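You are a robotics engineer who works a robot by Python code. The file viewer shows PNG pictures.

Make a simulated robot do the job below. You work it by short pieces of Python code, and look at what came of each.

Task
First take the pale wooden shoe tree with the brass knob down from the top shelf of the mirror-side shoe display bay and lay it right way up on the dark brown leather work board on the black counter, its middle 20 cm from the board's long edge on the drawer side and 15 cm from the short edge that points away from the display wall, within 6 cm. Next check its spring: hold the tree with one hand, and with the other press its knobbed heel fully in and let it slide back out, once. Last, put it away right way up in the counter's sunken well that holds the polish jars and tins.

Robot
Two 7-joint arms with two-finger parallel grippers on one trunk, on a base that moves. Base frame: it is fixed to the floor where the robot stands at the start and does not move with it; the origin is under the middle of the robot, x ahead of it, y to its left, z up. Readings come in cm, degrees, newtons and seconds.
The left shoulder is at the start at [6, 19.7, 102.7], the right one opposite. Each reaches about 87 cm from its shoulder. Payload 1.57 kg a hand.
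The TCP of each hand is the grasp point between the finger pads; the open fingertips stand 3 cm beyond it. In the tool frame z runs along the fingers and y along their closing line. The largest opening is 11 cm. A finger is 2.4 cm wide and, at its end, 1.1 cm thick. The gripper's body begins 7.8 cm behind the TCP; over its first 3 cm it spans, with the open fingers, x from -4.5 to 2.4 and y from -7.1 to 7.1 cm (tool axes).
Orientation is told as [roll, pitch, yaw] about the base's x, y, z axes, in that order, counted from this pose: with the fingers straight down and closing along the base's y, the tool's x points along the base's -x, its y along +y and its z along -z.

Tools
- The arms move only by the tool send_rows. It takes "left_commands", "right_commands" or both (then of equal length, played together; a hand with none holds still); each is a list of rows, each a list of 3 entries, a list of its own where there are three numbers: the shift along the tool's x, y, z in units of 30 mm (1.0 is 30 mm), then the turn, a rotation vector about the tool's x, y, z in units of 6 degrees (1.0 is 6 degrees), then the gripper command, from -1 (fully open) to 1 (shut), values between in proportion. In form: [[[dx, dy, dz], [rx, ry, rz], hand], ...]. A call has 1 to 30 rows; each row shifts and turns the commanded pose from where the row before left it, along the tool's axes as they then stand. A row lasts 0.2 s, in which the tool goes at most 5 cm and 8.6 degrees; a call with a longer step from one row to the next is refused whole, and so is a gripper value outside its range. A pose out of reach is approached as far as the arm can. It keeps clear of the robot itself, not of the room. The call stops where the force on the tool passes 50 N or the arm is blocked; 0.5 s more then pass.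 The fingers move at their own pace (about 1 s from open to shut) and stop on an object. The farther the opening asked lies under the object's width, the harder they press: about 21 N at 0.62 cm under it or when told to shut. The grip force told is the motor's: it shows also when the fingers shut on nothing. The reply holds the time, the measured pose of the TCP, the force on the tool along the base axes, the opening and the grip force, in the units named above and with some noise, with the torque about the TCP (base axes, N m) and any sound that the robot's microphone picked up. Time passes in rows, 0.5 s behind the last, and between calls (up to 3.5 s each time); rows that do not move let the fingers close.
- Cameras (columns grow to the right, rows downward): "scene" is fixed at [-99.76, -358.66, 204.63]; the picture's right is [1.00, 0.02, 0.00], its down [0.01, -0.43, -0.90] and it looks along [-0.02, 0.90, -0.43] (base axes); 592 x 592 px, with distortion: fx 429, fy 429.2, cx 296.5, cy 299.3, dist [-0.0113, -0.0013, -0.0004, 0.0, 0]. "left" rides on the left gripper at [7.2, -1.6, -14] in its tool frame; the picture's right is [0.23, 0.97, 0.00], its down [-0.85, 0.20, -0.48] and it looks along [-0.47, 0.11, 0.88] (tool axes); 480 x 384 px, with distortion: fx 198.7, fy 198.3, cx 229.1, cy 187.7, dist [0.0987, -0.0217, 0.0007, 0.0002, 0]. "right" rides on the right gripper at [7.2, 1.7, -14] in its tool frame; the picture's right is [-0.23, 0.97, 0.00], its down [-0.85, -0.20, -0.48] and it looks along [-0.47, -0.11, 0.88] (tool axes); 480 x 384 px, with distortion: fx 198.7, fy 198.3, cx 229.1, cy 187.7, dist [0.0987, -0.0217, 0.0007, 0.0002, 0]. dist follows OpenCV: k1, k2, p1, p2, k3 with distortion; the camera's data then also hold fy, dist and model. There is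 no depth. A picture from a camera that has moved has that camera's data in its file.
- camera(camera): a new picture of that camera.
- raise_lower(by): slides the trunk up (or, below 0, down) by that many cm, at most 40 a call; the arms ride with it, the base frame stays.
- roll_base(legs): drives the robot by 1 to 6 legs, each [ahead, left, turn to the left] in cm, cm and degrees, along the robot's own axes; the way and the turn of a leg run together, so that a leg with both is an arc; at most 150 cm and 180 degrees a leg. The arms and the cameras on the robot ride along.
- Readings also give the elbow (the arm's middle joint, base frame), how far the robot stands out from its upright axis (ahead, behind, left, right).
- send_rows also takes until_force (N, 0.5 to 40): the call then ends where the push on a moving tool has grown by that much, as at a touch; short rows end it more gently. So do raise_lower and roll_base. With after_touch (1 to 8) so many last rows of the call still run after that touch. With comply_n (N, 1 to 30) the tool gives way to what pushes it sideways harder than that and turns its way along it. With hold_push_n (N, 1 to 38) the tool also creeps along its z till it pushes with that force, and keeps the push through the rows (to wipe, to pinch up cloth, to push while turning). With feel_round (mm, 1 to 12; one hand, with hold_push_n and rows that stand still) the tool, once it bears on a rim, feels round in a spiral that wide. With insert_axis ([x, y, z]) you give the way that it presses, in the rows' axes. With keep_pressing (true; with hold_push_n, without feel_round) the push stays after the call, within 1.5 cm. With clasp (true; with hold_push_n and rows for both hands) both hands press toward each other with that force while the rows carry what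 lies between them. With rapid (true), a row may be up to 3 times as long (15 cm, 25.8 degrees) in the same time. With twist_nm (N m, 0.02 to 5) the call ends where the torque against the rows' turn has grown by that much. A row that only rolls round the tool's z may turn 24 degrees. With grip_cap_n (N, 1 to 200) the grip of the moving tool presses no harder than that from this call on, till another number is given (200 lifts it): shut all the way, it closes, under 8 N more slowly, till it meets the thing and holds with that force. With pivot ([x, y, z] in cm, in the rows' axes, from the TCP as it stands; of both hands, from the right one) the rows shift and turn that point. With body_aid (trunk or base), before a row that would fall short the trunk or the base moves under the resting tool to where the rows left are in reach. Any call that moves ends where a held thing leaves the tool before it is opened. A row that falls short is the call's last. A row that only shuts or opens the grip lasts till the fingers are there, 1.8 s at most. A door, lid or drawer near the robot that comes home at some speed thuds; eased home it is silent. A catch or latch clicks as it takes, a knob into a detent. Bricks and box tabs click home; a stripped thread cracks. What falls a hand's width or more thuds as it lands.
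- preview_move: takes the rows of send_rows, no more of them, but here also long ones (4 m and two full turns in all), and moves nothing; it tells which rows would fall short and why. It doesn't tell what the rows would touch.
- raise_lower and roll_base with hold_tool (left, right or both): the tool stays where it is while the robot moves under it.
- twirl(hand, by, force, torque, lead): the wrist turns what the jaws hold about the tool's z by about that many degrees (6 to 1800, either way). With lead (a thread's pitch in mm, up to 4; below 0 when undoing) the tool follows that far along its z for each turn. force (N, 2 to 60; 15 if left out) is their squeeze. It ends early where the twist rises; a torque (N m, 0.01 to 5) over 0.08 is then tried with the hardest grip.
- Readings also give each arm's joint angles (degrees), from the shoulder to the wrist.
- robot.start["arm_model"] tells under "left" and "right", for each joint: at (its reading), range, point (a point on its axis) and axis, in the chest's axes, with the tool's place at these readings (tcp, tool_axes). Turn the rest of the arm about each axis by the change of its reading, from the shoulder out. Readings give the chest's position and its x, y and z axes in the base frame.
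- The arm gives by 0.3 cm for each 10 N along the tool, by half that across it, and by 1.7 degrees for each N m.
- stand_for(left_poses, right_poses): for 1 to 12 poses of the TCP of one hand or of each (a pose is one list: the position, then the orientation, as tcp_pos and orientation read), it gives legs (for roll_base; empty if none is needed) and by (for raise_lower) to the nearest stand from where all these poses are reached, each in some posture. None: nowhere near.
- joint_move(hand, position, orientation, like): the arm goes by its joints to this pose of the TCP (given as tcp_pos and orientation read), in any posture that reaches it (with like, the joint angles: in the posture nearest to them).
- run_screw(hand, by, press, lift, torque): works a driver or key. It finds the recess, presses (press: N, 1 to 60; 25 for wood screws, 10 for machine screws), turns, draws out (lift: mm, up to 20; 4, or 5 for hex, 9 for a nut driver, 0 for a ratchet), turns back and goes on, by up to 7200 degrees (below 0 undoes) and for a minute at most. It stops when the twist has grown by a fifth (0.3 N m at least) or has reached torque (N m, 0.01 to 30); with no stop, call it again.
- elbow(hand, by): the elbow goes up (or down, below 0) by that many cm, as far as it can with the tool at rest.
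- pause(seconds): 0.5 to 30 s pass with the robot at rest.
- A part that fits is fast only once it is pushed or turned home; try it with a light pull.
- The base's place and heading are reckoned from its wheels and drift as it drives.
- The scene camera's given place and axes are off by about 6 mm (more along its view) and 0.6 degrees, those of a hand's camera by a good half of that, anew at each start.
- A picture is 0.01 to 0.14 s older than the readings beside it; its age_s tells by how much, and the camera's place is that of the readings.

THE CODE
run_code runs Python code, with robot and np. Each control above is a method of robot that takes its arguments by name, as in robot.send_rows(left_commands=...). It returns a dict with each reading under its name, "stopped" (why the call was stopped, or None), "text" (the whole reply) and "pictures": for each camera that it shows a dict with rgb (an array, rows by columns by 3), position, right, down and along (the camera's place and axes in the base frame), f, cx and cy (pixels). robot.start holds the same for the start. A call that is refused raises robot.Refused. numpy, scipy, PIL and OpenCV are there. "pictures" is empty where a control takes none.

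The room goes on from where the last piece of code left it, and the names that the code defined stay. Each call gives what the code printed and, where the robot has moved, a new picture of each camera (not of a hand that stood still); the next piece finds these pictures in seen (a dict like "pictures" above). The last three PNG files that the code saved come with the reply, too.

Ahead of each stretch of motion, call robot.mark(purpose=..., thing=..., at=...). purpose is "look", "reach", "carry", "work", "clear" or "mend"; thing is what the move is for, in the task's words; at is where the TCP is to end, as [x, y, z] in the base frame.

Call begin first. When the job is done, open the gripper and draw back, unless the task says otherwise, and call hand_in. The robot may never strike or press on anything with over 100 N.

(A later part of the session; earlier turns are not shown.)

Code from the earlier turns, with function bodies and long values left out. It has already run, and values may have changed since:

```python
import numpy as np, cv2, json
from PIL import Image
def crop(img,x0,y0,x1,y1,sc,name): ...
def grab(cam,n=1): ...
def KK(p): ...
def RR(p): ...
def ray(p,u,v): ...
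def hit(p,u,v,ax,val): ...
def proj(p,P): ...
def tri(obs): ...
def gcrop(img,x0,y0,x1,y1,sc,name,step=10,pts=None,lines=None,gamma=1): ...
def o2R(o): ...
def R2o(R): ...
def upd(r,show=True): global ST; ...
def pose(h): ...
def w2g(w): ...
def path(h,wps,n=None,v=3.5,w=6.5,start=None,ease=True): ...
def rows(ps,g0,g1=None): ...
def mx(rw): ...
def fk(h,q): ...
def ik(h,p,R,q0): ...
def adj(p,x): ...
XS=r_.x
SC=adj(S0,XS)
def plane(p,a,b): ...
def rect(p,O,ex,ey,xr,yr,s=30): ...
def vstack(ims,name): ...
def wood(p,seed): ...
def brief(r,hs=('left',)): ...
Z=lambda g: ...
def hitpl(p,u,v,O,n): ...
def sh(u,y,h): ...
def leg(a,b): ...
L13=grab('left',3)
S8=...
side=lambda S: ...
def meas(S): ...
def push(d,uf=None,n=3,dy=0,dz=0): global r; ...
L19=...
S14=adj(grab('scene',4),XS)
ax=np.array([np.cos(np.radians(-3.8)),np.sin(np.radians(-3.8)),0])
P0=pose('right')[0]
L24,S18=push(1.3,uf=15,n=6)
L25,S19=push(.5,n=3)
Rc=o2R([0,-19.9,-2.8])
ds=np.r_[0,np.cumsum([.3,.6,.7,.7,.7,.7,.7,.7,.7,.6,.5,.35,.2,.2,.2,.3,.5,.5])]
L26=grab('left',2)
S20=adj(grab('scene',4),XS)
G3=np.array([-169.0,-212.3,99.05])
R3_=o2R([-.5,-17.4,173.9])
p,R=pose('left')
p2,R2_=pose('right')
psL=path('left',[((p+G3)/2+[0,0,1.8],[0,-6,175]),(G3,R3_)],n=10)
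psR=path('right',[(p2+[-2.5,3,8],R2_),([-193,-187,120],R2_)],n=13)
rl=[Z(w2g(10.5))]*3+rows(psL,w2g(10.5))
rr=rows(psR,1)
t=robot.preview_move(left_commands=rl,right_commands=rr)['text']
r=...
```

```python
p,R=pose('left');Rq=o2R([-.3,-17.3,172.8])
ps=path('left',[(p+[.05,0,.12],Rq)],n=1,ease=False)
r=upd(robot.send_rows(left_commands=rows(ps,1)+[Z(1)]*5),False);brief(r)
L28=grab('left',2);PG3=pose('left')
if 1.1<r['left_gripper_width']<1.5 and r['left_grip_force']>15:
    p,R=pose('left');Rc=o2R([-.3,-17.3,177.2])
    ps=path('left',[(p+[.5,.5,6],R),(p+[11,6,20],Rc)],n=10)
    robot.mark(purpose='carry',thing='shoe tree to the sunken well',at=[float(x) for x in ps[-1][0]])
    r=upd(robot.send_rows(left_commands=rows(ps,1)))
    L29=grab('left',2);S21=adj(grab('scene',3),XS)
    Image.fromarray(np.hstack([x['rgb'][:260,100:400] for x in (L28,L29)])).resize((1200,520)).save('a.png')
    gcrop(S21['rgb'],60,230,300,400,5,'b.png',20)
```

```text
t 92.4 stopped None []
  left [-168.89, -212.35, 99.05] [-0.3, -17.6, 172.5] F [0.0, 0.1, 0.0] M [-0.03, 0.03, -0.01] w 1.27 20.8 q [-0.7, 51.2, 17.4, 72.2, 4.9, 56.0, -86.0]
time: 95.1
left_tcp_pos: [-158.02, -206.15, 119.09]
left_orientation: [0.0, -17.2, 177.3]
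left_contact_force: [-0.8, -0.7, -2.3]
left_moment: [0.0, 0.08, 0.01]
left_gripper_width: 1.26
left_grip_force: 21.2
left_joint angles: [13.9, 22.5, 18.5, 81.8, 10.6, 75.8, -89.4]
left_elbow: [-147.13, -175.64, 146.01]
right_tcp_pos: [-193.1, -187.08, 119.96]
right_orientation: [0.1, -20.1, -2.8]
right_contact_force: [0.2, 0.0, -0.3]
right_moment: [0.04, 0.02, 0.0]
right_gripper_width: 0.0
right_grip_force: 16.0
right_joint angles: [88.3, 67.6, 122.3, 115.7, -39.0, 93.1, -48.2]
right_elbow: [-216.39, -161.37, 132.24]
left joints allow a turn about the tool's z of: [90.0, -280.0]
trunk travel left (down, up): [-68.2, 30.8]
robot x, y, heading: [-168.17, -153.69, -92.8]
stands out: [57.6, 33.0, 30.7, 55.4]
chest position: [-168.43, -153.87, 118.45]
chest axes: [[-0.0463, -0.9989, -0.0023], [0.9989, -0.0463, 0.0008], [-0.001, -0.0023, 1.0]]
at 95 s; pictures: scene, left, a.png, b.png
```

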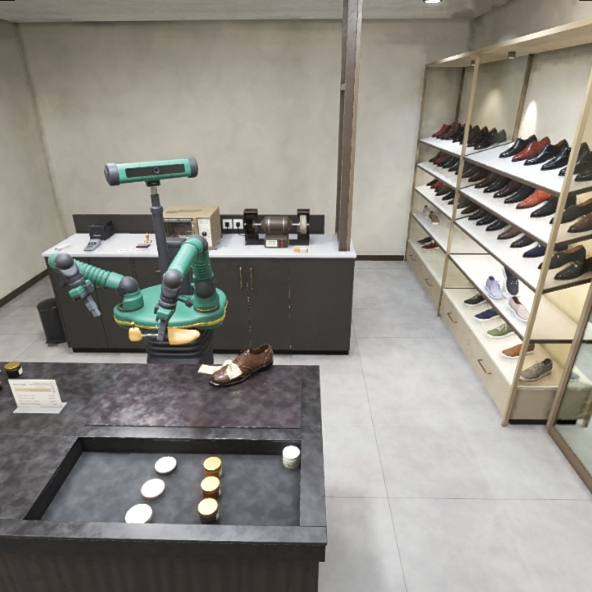

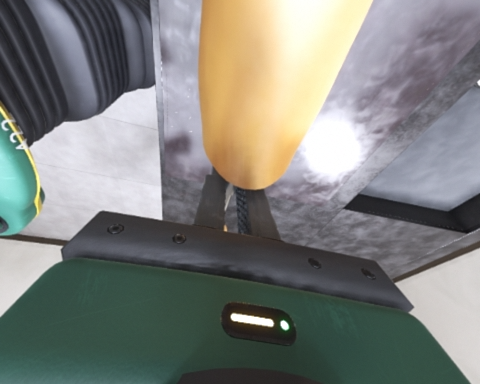

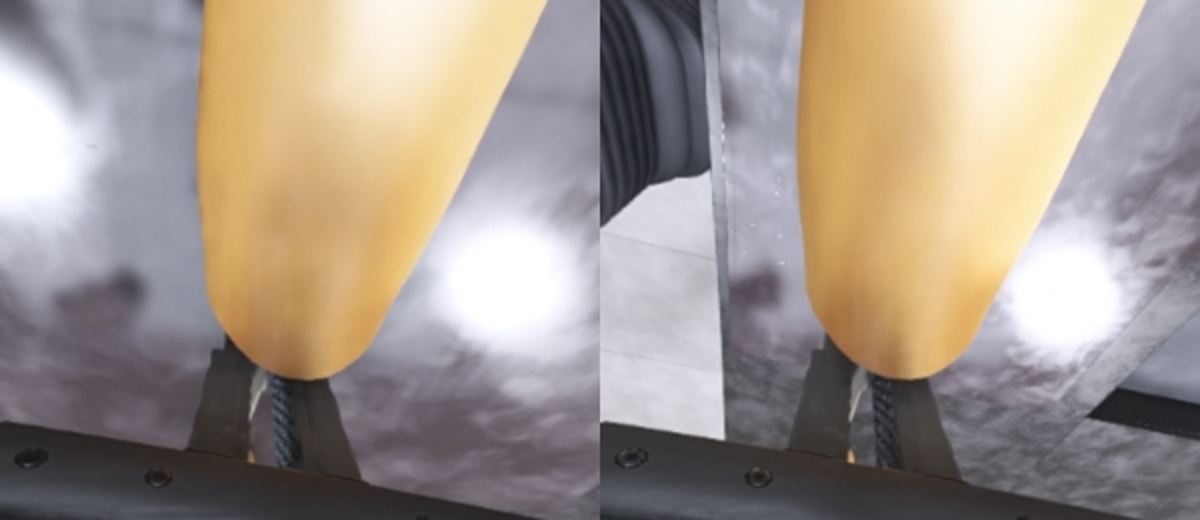

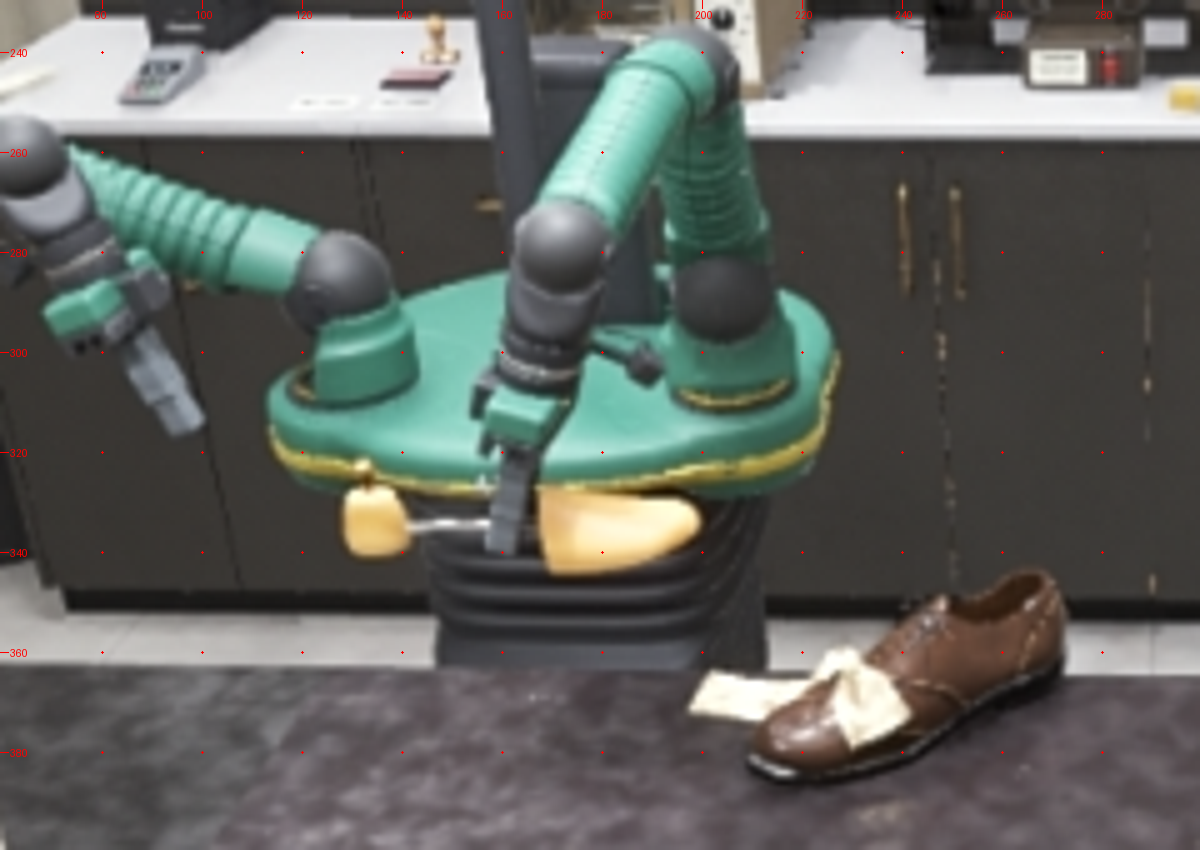

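```python
print('shoe top',hit(SC,267,344,1,-198))
robot.mark(purpose='carry',thing='shoe tree to the sunken well',at=[-118,-260,91.6])
r=upd(robot.roll_base(legs=[[-2,76.5,0],[0,63.5,-90],[0,45,0]]))
R6=grab('right',3);L30=grab('left',3);S22=adj(grab('scene',3),XS)
gcrop(R6['rgb'],0,0,300,280,3.5,'a.png',20,gamma=.6)
gcrop(L30['rgb'],0,0,480,300,2.6,'b.png',20,gamma=.7)
```

```text
shoe top [-115.07 -198.    107.61]
time: 106.0
left_tcp_pos: [-107.13, -249.98, 119.14]
left_orientation: [0.1, -17.3, 86.5]
left_contact_force: [0.5, 0.6, -3.4]
left_moment: [0.09, -0.05, 0.02]
left_gripper_width: 1.26
left_grip_force: 21.1
left_joint angles: [14.0, 22.5, 18.5, 81.8, 10.6, 75.8, -89.4]
left_elbow: [-76.75, -261.14, 146.24]
right_tcp_pos: [-87.53, -215.08, 119.93]
right_orientation: [0.0, -20.0, -93.5]
right_contact_force: [0.3, 0.4, -0.5]
right_moment: [0.01, 0.03, 0.02]
right_gripper_width: 0.0
right_grip_force: 15.5
right_joint angles: [88.3, 67.5, 122.4, 115.7, -39.0, 93.1, -48.2]
right_elbow: [-61.35, -192.39, 132.06]
trunk travel left (down, up): [-68.2, 30.8]
robot x, y, heading: [-54.33, -240.3, 176.6]
stands out: [57.6, 32.5, 30.5, 55.3]
chest position: [-54.64, -240.35, 118.63]
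chest axes: [[-0.9981, 0.0609, -0.0022], [-0.0609, -0.9981, 0.0003], [-0.0021, 0.0004, 1.0]]
cut short: leg 2
at 106 s; pictures: scene, right, left, a.png, b.png
```

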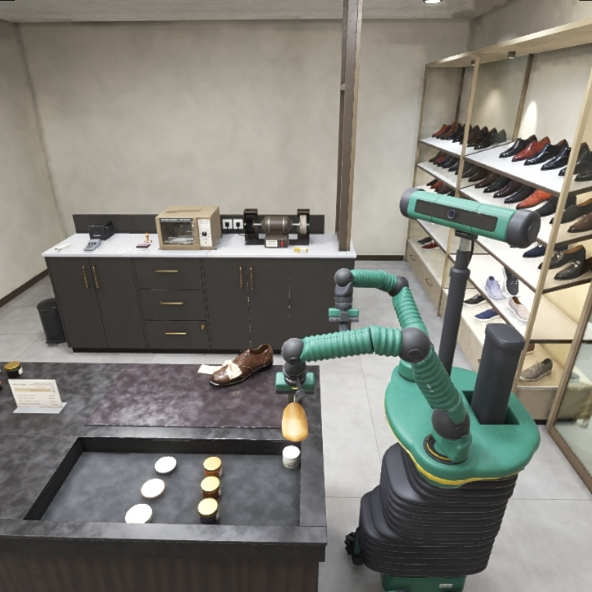

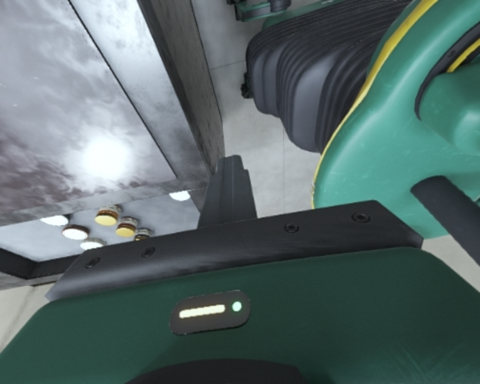

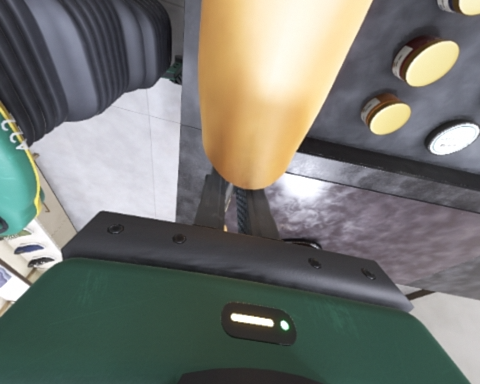

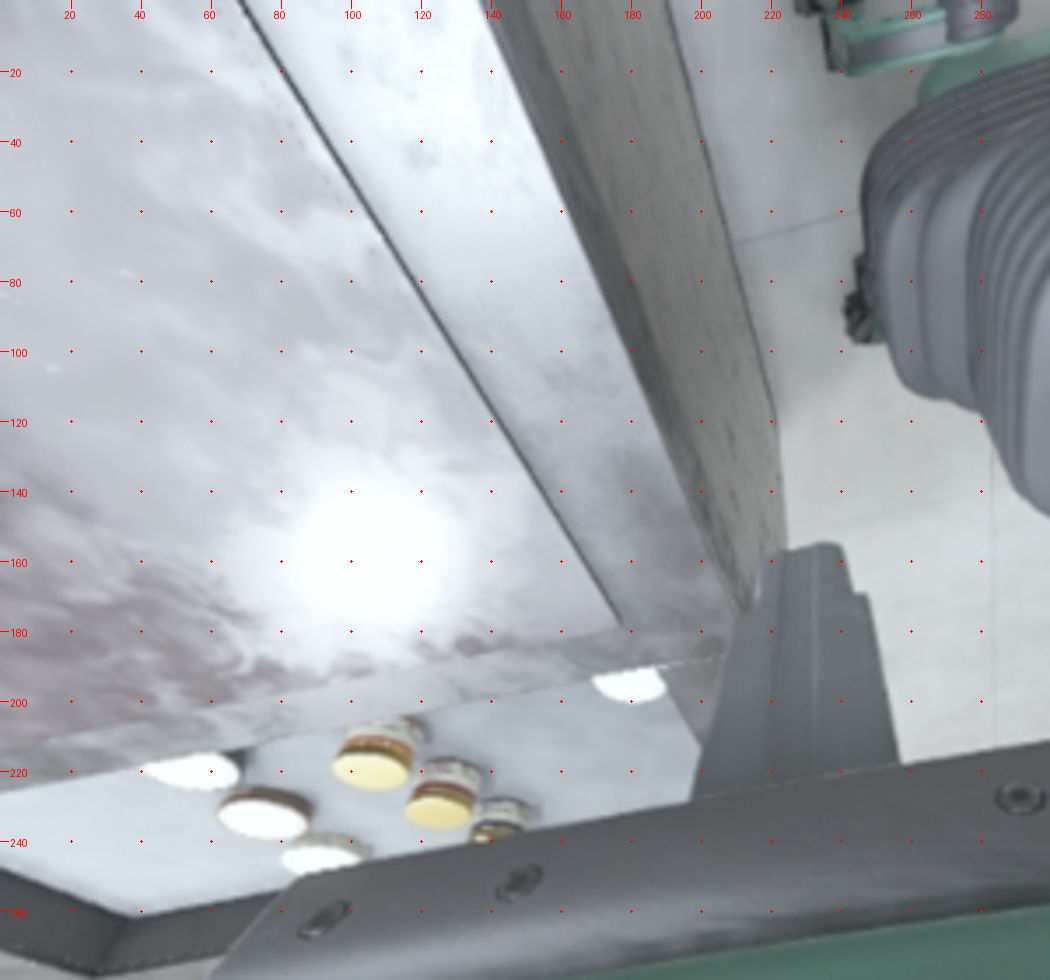

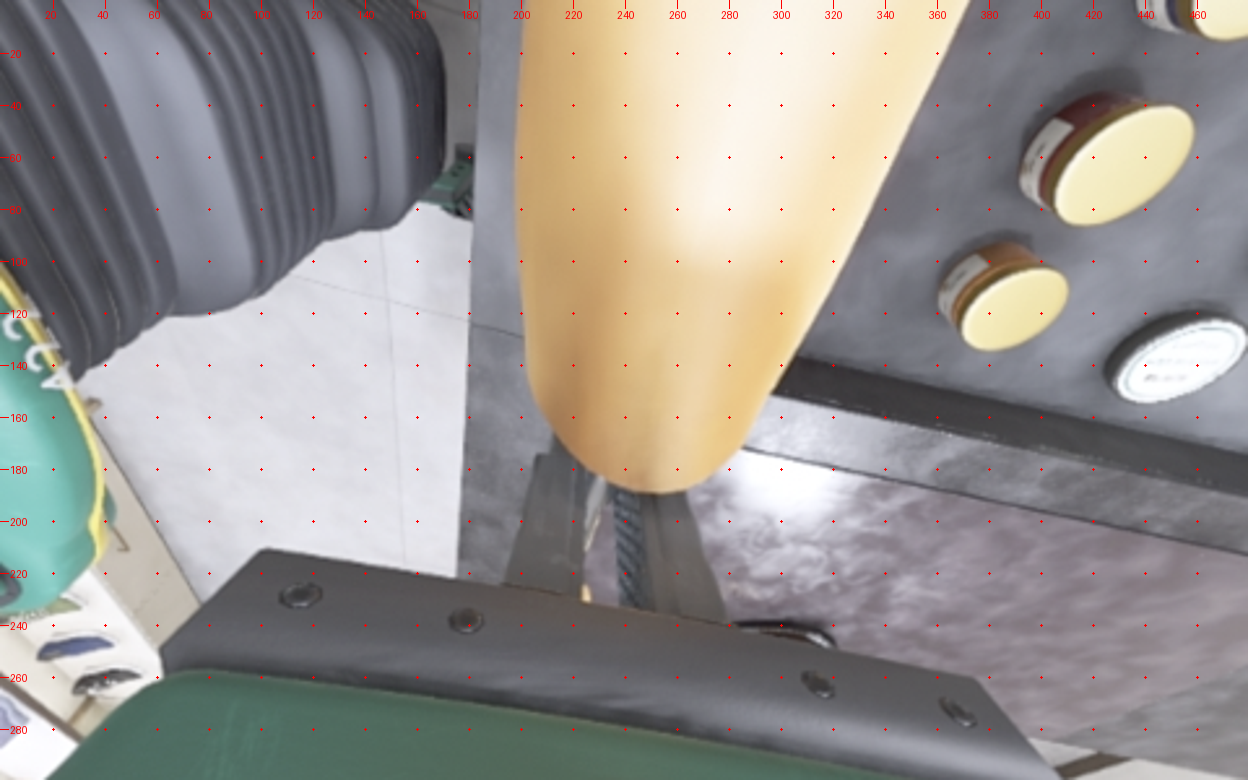

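```python
print('lids',tri([(L30,389,118.5),(R6,105.5,219.3)]),tri([(L30,431,64),(R6,125,231.5)]),'tin',tri([(L30,453,138.5),(R6,54,220)]))
zt=94.9
print('rim L',hit(L30,298,151.7,2,zt),hit(L30,400,174,2,zt),hit(L30,478,190.5,2,zt),hit(L30,181,124,2,zt))
print('rim R',hit(R6,188.5,190.5,2,zt),hit(R6,100,207,2,zt),hit(R6,0,226.5,2,zt),'far corner',hit(R6,26,278.5,2,zt))
print('end edge',hit(R6,137,0,2,zt),hit(R6,210,174,2,zt),hit(L30,185,0,2,zt),hit(L30,175,220,2,zt))
print('white jar',hit(R6,179.5,194.5,2,94))
a=hit(L30,350,163,2,zt);print('floor',hit(L30,360,149,1,a[1]))
vstack([rect(L30,[0,0,zt],[1,0,0],[0,1,0],(-155,-90),(-280,-230),10),rect(SC,[0,0,zt],[1,0,0],[0,1,0],(-155,-90),(-285,-235),10)],'a.png')
```

```text
lids (array([-135.66, -246.92,   91.65]), [0.43257623995144656, 0.43257623995146055]) (array([-135.21, -255.57,   91.7 ]), [0.4816721412494846, 0.48167214124944796]) tin (array([-152.09, -244.03,   89.22]), [0.38827150959599016, 0.38827150959596224])
rim L [-121.85 -238.75   94.9 ] [-144.15 -237.24   94.9 ] [-161.43 -236.16   94.9 ] [ -97.71 -240.31   94.9 ]
rim R [-103.79 -239.91   94.9 ] [-128.11 -237.76   94.9 ] [-155.63 -235.67   94.9 ] far corner [-182.55 -265.52   94.9 ]
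end edge [ -94.51 -205.07   94.9 ] [ -96.35 -236.1    94.9 ] [ -98.73 -257.4    94.9 ] [ -95.35 -207.05   94.9 ]
white jar [-107.23 -241.49   94.  ]
floor [-137.73 -238.03   88.57]
at 106 s; pictures: a.png
```

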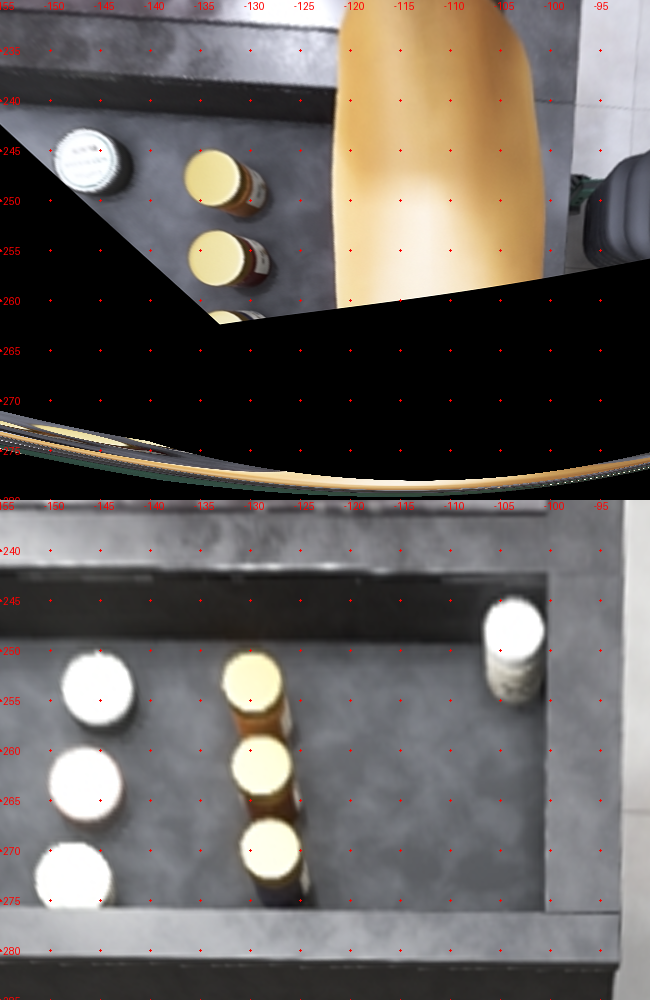

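```python
th=np.radians(-3.75);ex=np.array([np.cos(th),np.sin(th),0]);ey=np.array([-ex[1],ex[0],0])
WC=np.array([-104.7,-239.85,0]);PW=WC-13.5*ex-16.7*ey+[0,0,91.9];RW=o2R([-.3,-17.4,86.25])
p,R=pose('left')
ps=path('left',[(PW+[1.5,.7,17],RW),(PW+[0,0,8.5],RW)],n=10)
rl=rows(ps,1);t=robot.preview_move(left_commands=rl+rows([ps[-1],(PW-[0,0,1],RW)],1))['text'];print(t,mx(rl))
if t.startswith('every'):
    robot.mark(purpose='carry',thing='shoe tree into the sunken well',at=[float(x) for x in PW])
    r=upd(robot.send_rows(left_commands=rl),False);brief(r)
    R7=grab('right',3);L31=grab('left',3);S23=adj(grab('scene',3),XS)
    p,R=pose('left');ends=[p+14.3*ey-[0,0,2.6],p-14.6*ey-[0,0,1.3]]
    gcrop(R7['rgb'],80,160,240,260,7,'a.png',20,pts=proj(R7,ends))
    vstack([rect(S23,[0,0,p[2]-1.3],[1,0,0],[0,1,0],(-140,-90),(-285,-235),18)],'b.png')
    vstack([rect(L31,[0,0,94.9],[1,0,0],[0,1,0],(-145,-95),(-262,-225),18)],'c.png')
```

```text
every row is in reach (10, np.float64(3.260502312382407), np.float64(0.1025738362095832))
t 108.3 stopped None []
  left [-119.51, -255.56, 100.29] [-0.3, -17.4, 86.4] F [0.0, 0.2, -2.6] M [0.05, -0.03, 0.03] w 1.26 21.2 q [13.6, 58.6, 15.4, 54.6, 4.6, 69.7, -97.1]
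at 108 s; pictures: scene, left, a.png, b.png, c.png
```

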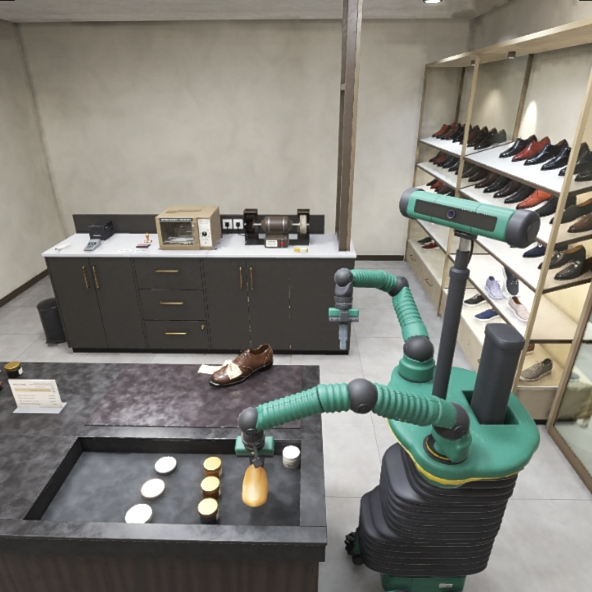

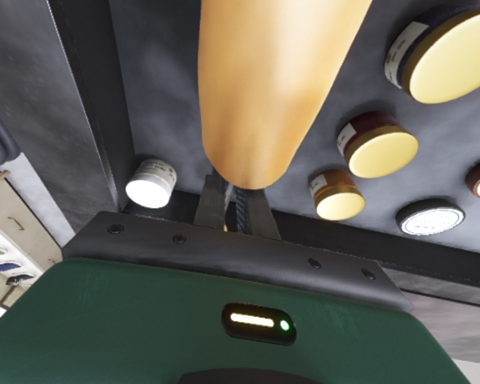

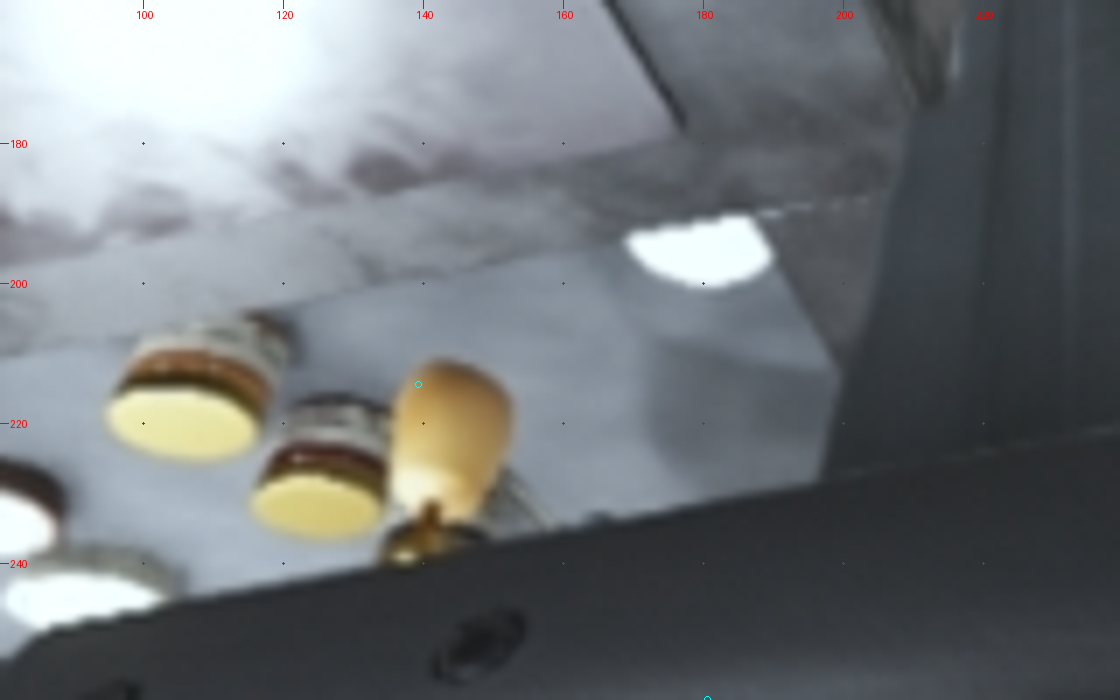

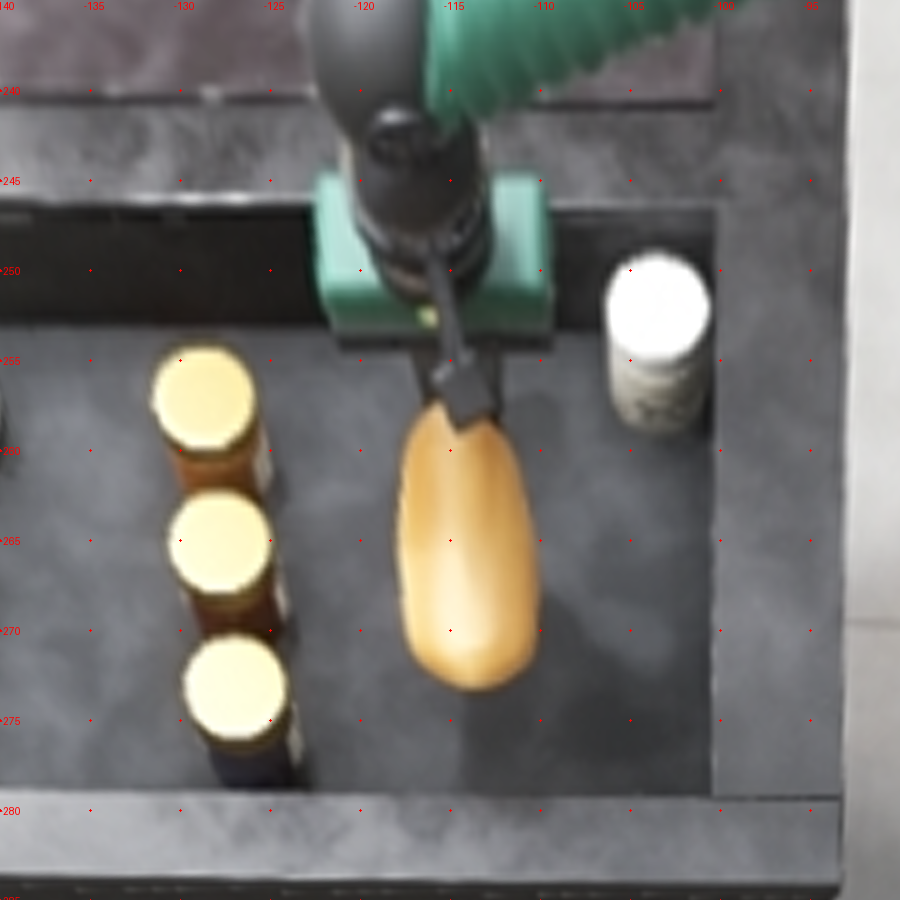

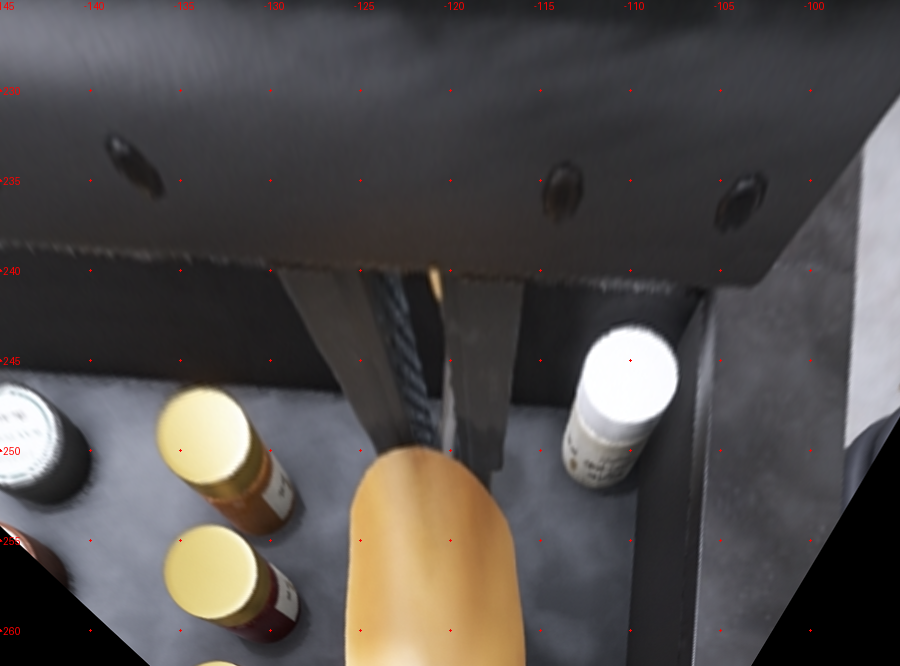

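```python
p,R=pose('left')
dz=np.r_[0,np.cumsum([.3]+[.5]*14+[.3]+[.2]*10)]
ps=[(p-min(d/2,1)*.35*ey-[0,0,d],R) for d in dz];print(ps[-1][0])
r=upd(robot.send_rows(left_commands=rows(ps,1),until_force=3.5),False);brief(r)
L32=grab('left',2);S24=adj(grab('scene',3),XS)
vstack([rect(S24,[0,0,90.5],[1,0,0],[0,1,0],(-140,-90),(-285,-235),18)],'b.png')
```

```text
[-119.53 -255.91   90.69]
t 114.4 stopped stopped in row 26 (left hand): the force on the tool changed by as much as was asked; the commanded pose now lies on the row's line, as far along as the tool got ["stopped in row 26 (left hand): the force on the tool changed by as much as was asked; the commanded pose now lies on the row's line, as far along as the tool got"]
  left [-119.36, -255.95, 90.87] [-0.3, -17.3, 86.4] F [-0.1, -0.2, -1.8] M [0.02, 0.02, -0.01] w 1.26 21.4 q [13.9, 67.8, 15.1, 54.9, 3.6, 60.8, -99.8]
at 114 s; pictures: scene, left, b.png
```

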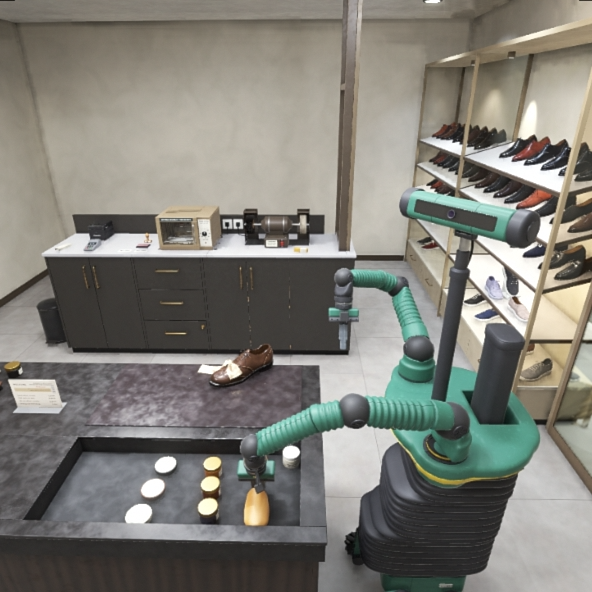

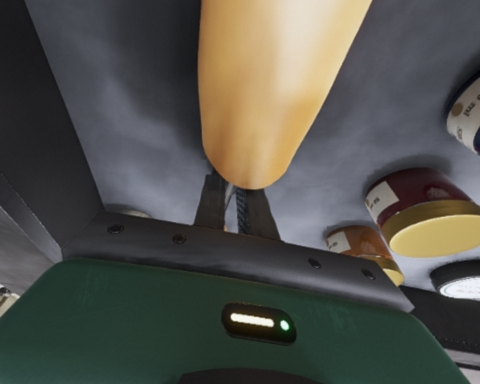

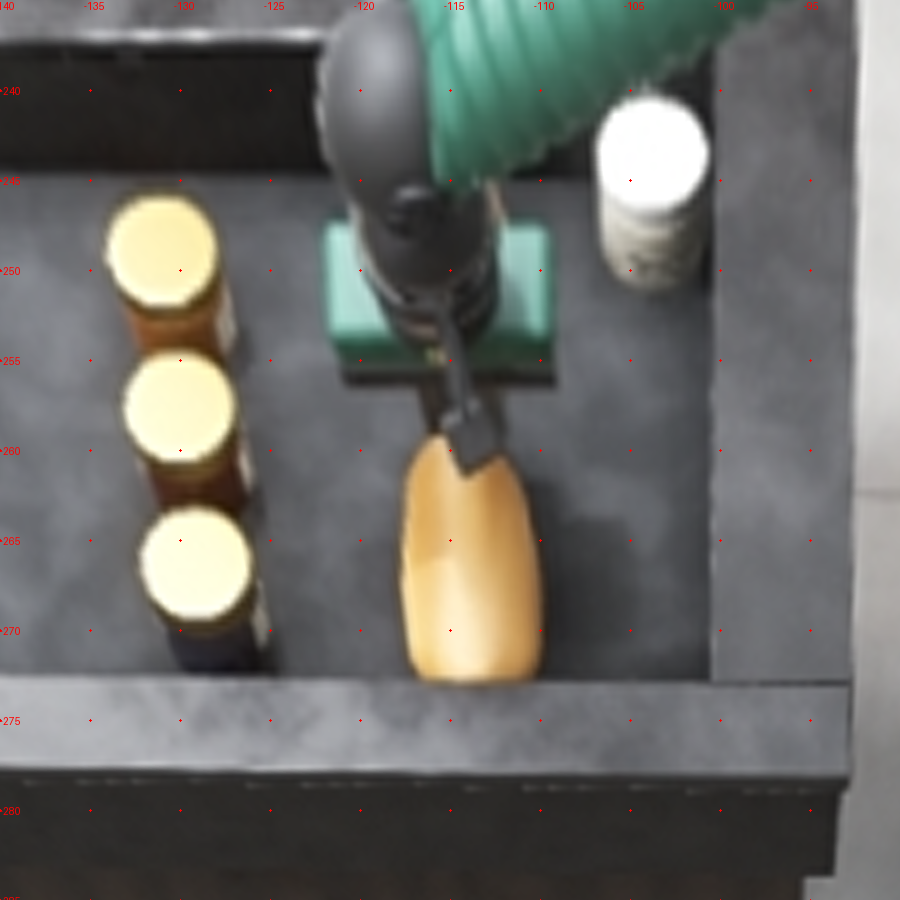

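```python
p,R=pose('left')
E=p+9*ex-9*ey+[0,0,25]
ps0=path('left',[(p+[0,0,-.08],R)],n=1,ease=False)
ps=path('left',[(p+[0,0,9],R),(E,R)],n=11,start=ps0[-1])
rw=rows(ps,w2g(6))
for k in range(5,len(rw)): rw[k][2]=-1.
rl=rows(ps0,w2g(6))+[Z(w2g(6))]*3+rw;rr=[Z(1)]*9+[Z(-1)]*(len(rl)-9)
t=robot.preview_move(left_commands=rl,right_commands=rr)['text'];print(t)
if t.startswith('every'):
    robot.mark(purpose='clear',thing='shoe tree in the sunken well',at=[float(x) for x in E])
    r=upd(robot.send_rows(left_commands=rl,right_commands=rr),False);brief(r,('left','right'))
    L33=grab('left',3);S25=adj(grab('scene',4),XS)
    gcrop(L33['rgb'],100,0,480,280,3,'a.png',40)
    vstack([rect(S,[0,0,95],[1,0,0],[0,1,0],(-235,-85),(-285,-180),6) for S in (SC,S25)],'b.png')
    Image.fromarray(np.hstack([S['rgb'][110:200,420:592] for S in (SC,S25)])).resize((1376,360),Image.BICUBIC).save('c.png')
```

```text
every row is in reach
t 118.3 stopped None []
  left [-110.97, -265.47, 115.74] [-0.1, -17.4, 86.3] F [1.3, -0.3, 0.1] M [0.02, 0.02, -0.01] w 10.96 0.1 q [29.2, 34.7, 17.8, 69.1, 7.0, 81.9, -105.5]
  right [-87.38, -215.27, 119.95] [-0.1, -20.0, -93.5] F [-0.4, -0.5, 0.2] M [0.02, 0.01, 0.02] w 10.99 0.0 q [88.4, 67.5, 122.4, 115.7, -39.1, 93.0, -48.3]
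at 118 s; pictures: scene, right, left, a.png, b.png, c.png
```

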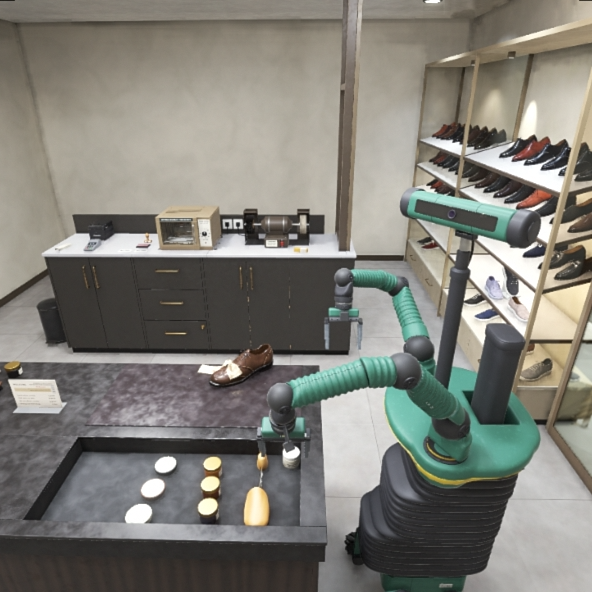

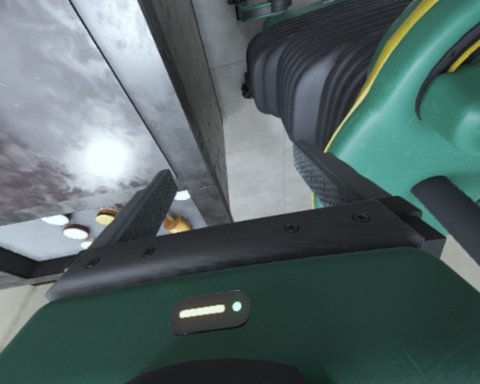

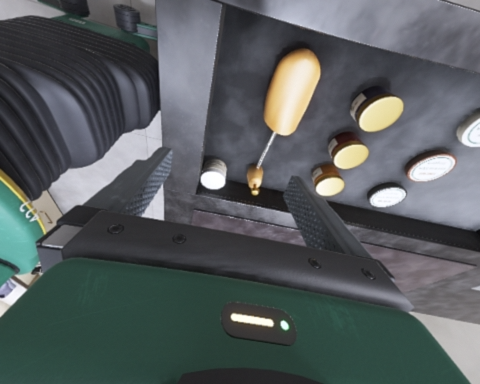

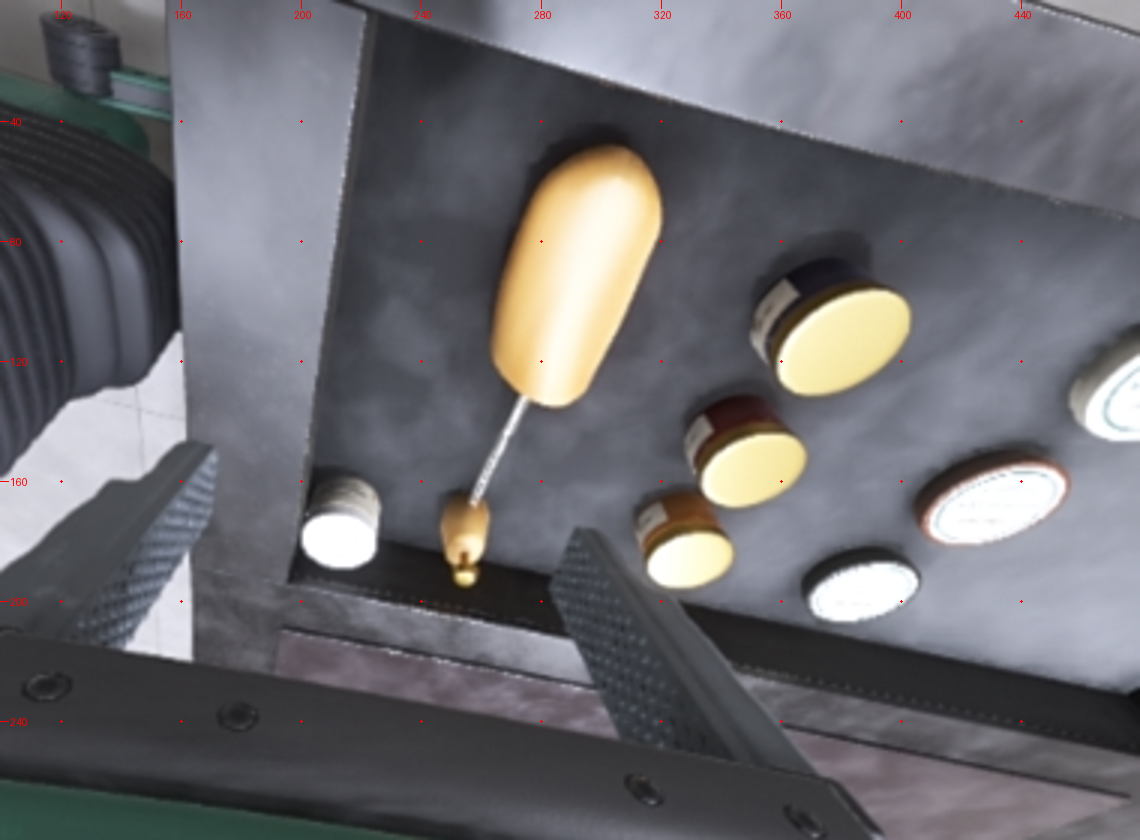

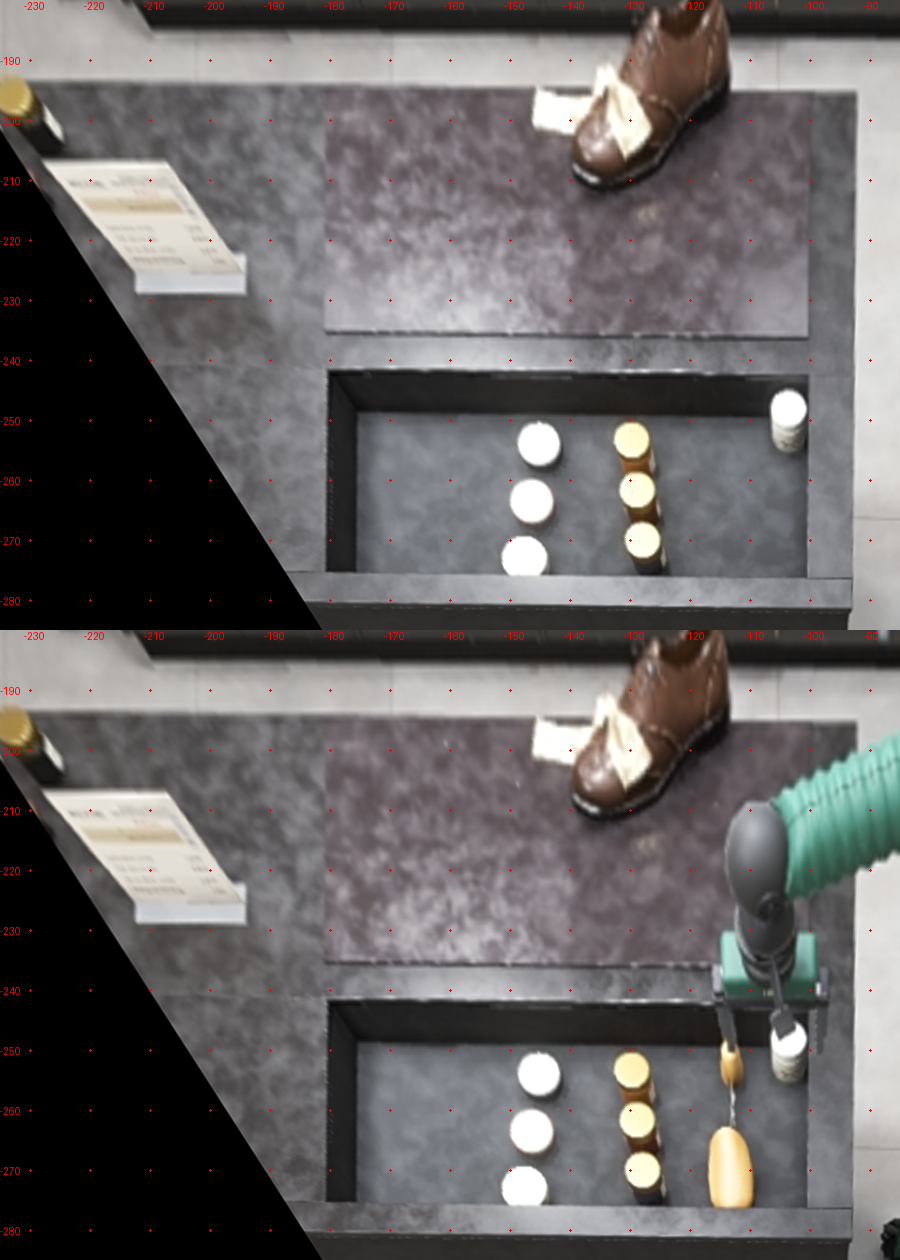

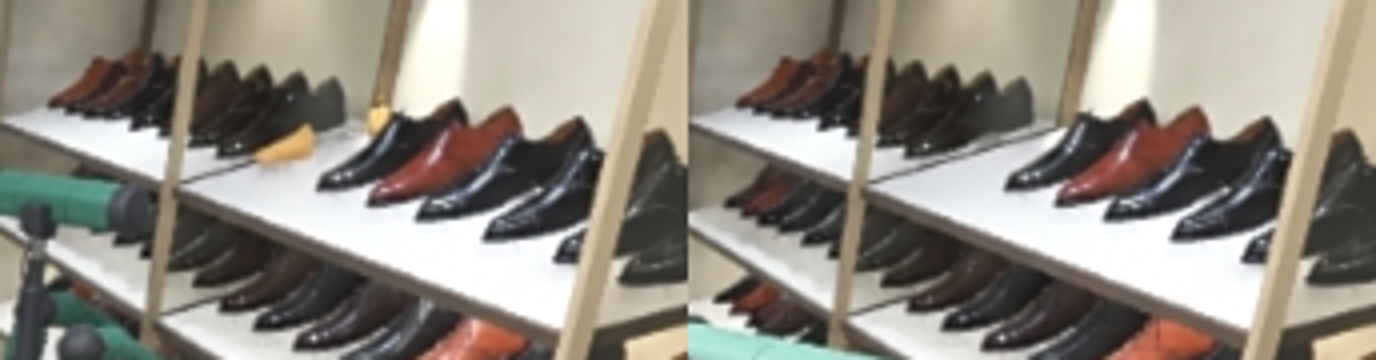

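Request:
hand_in()

```text
Handed in.
```

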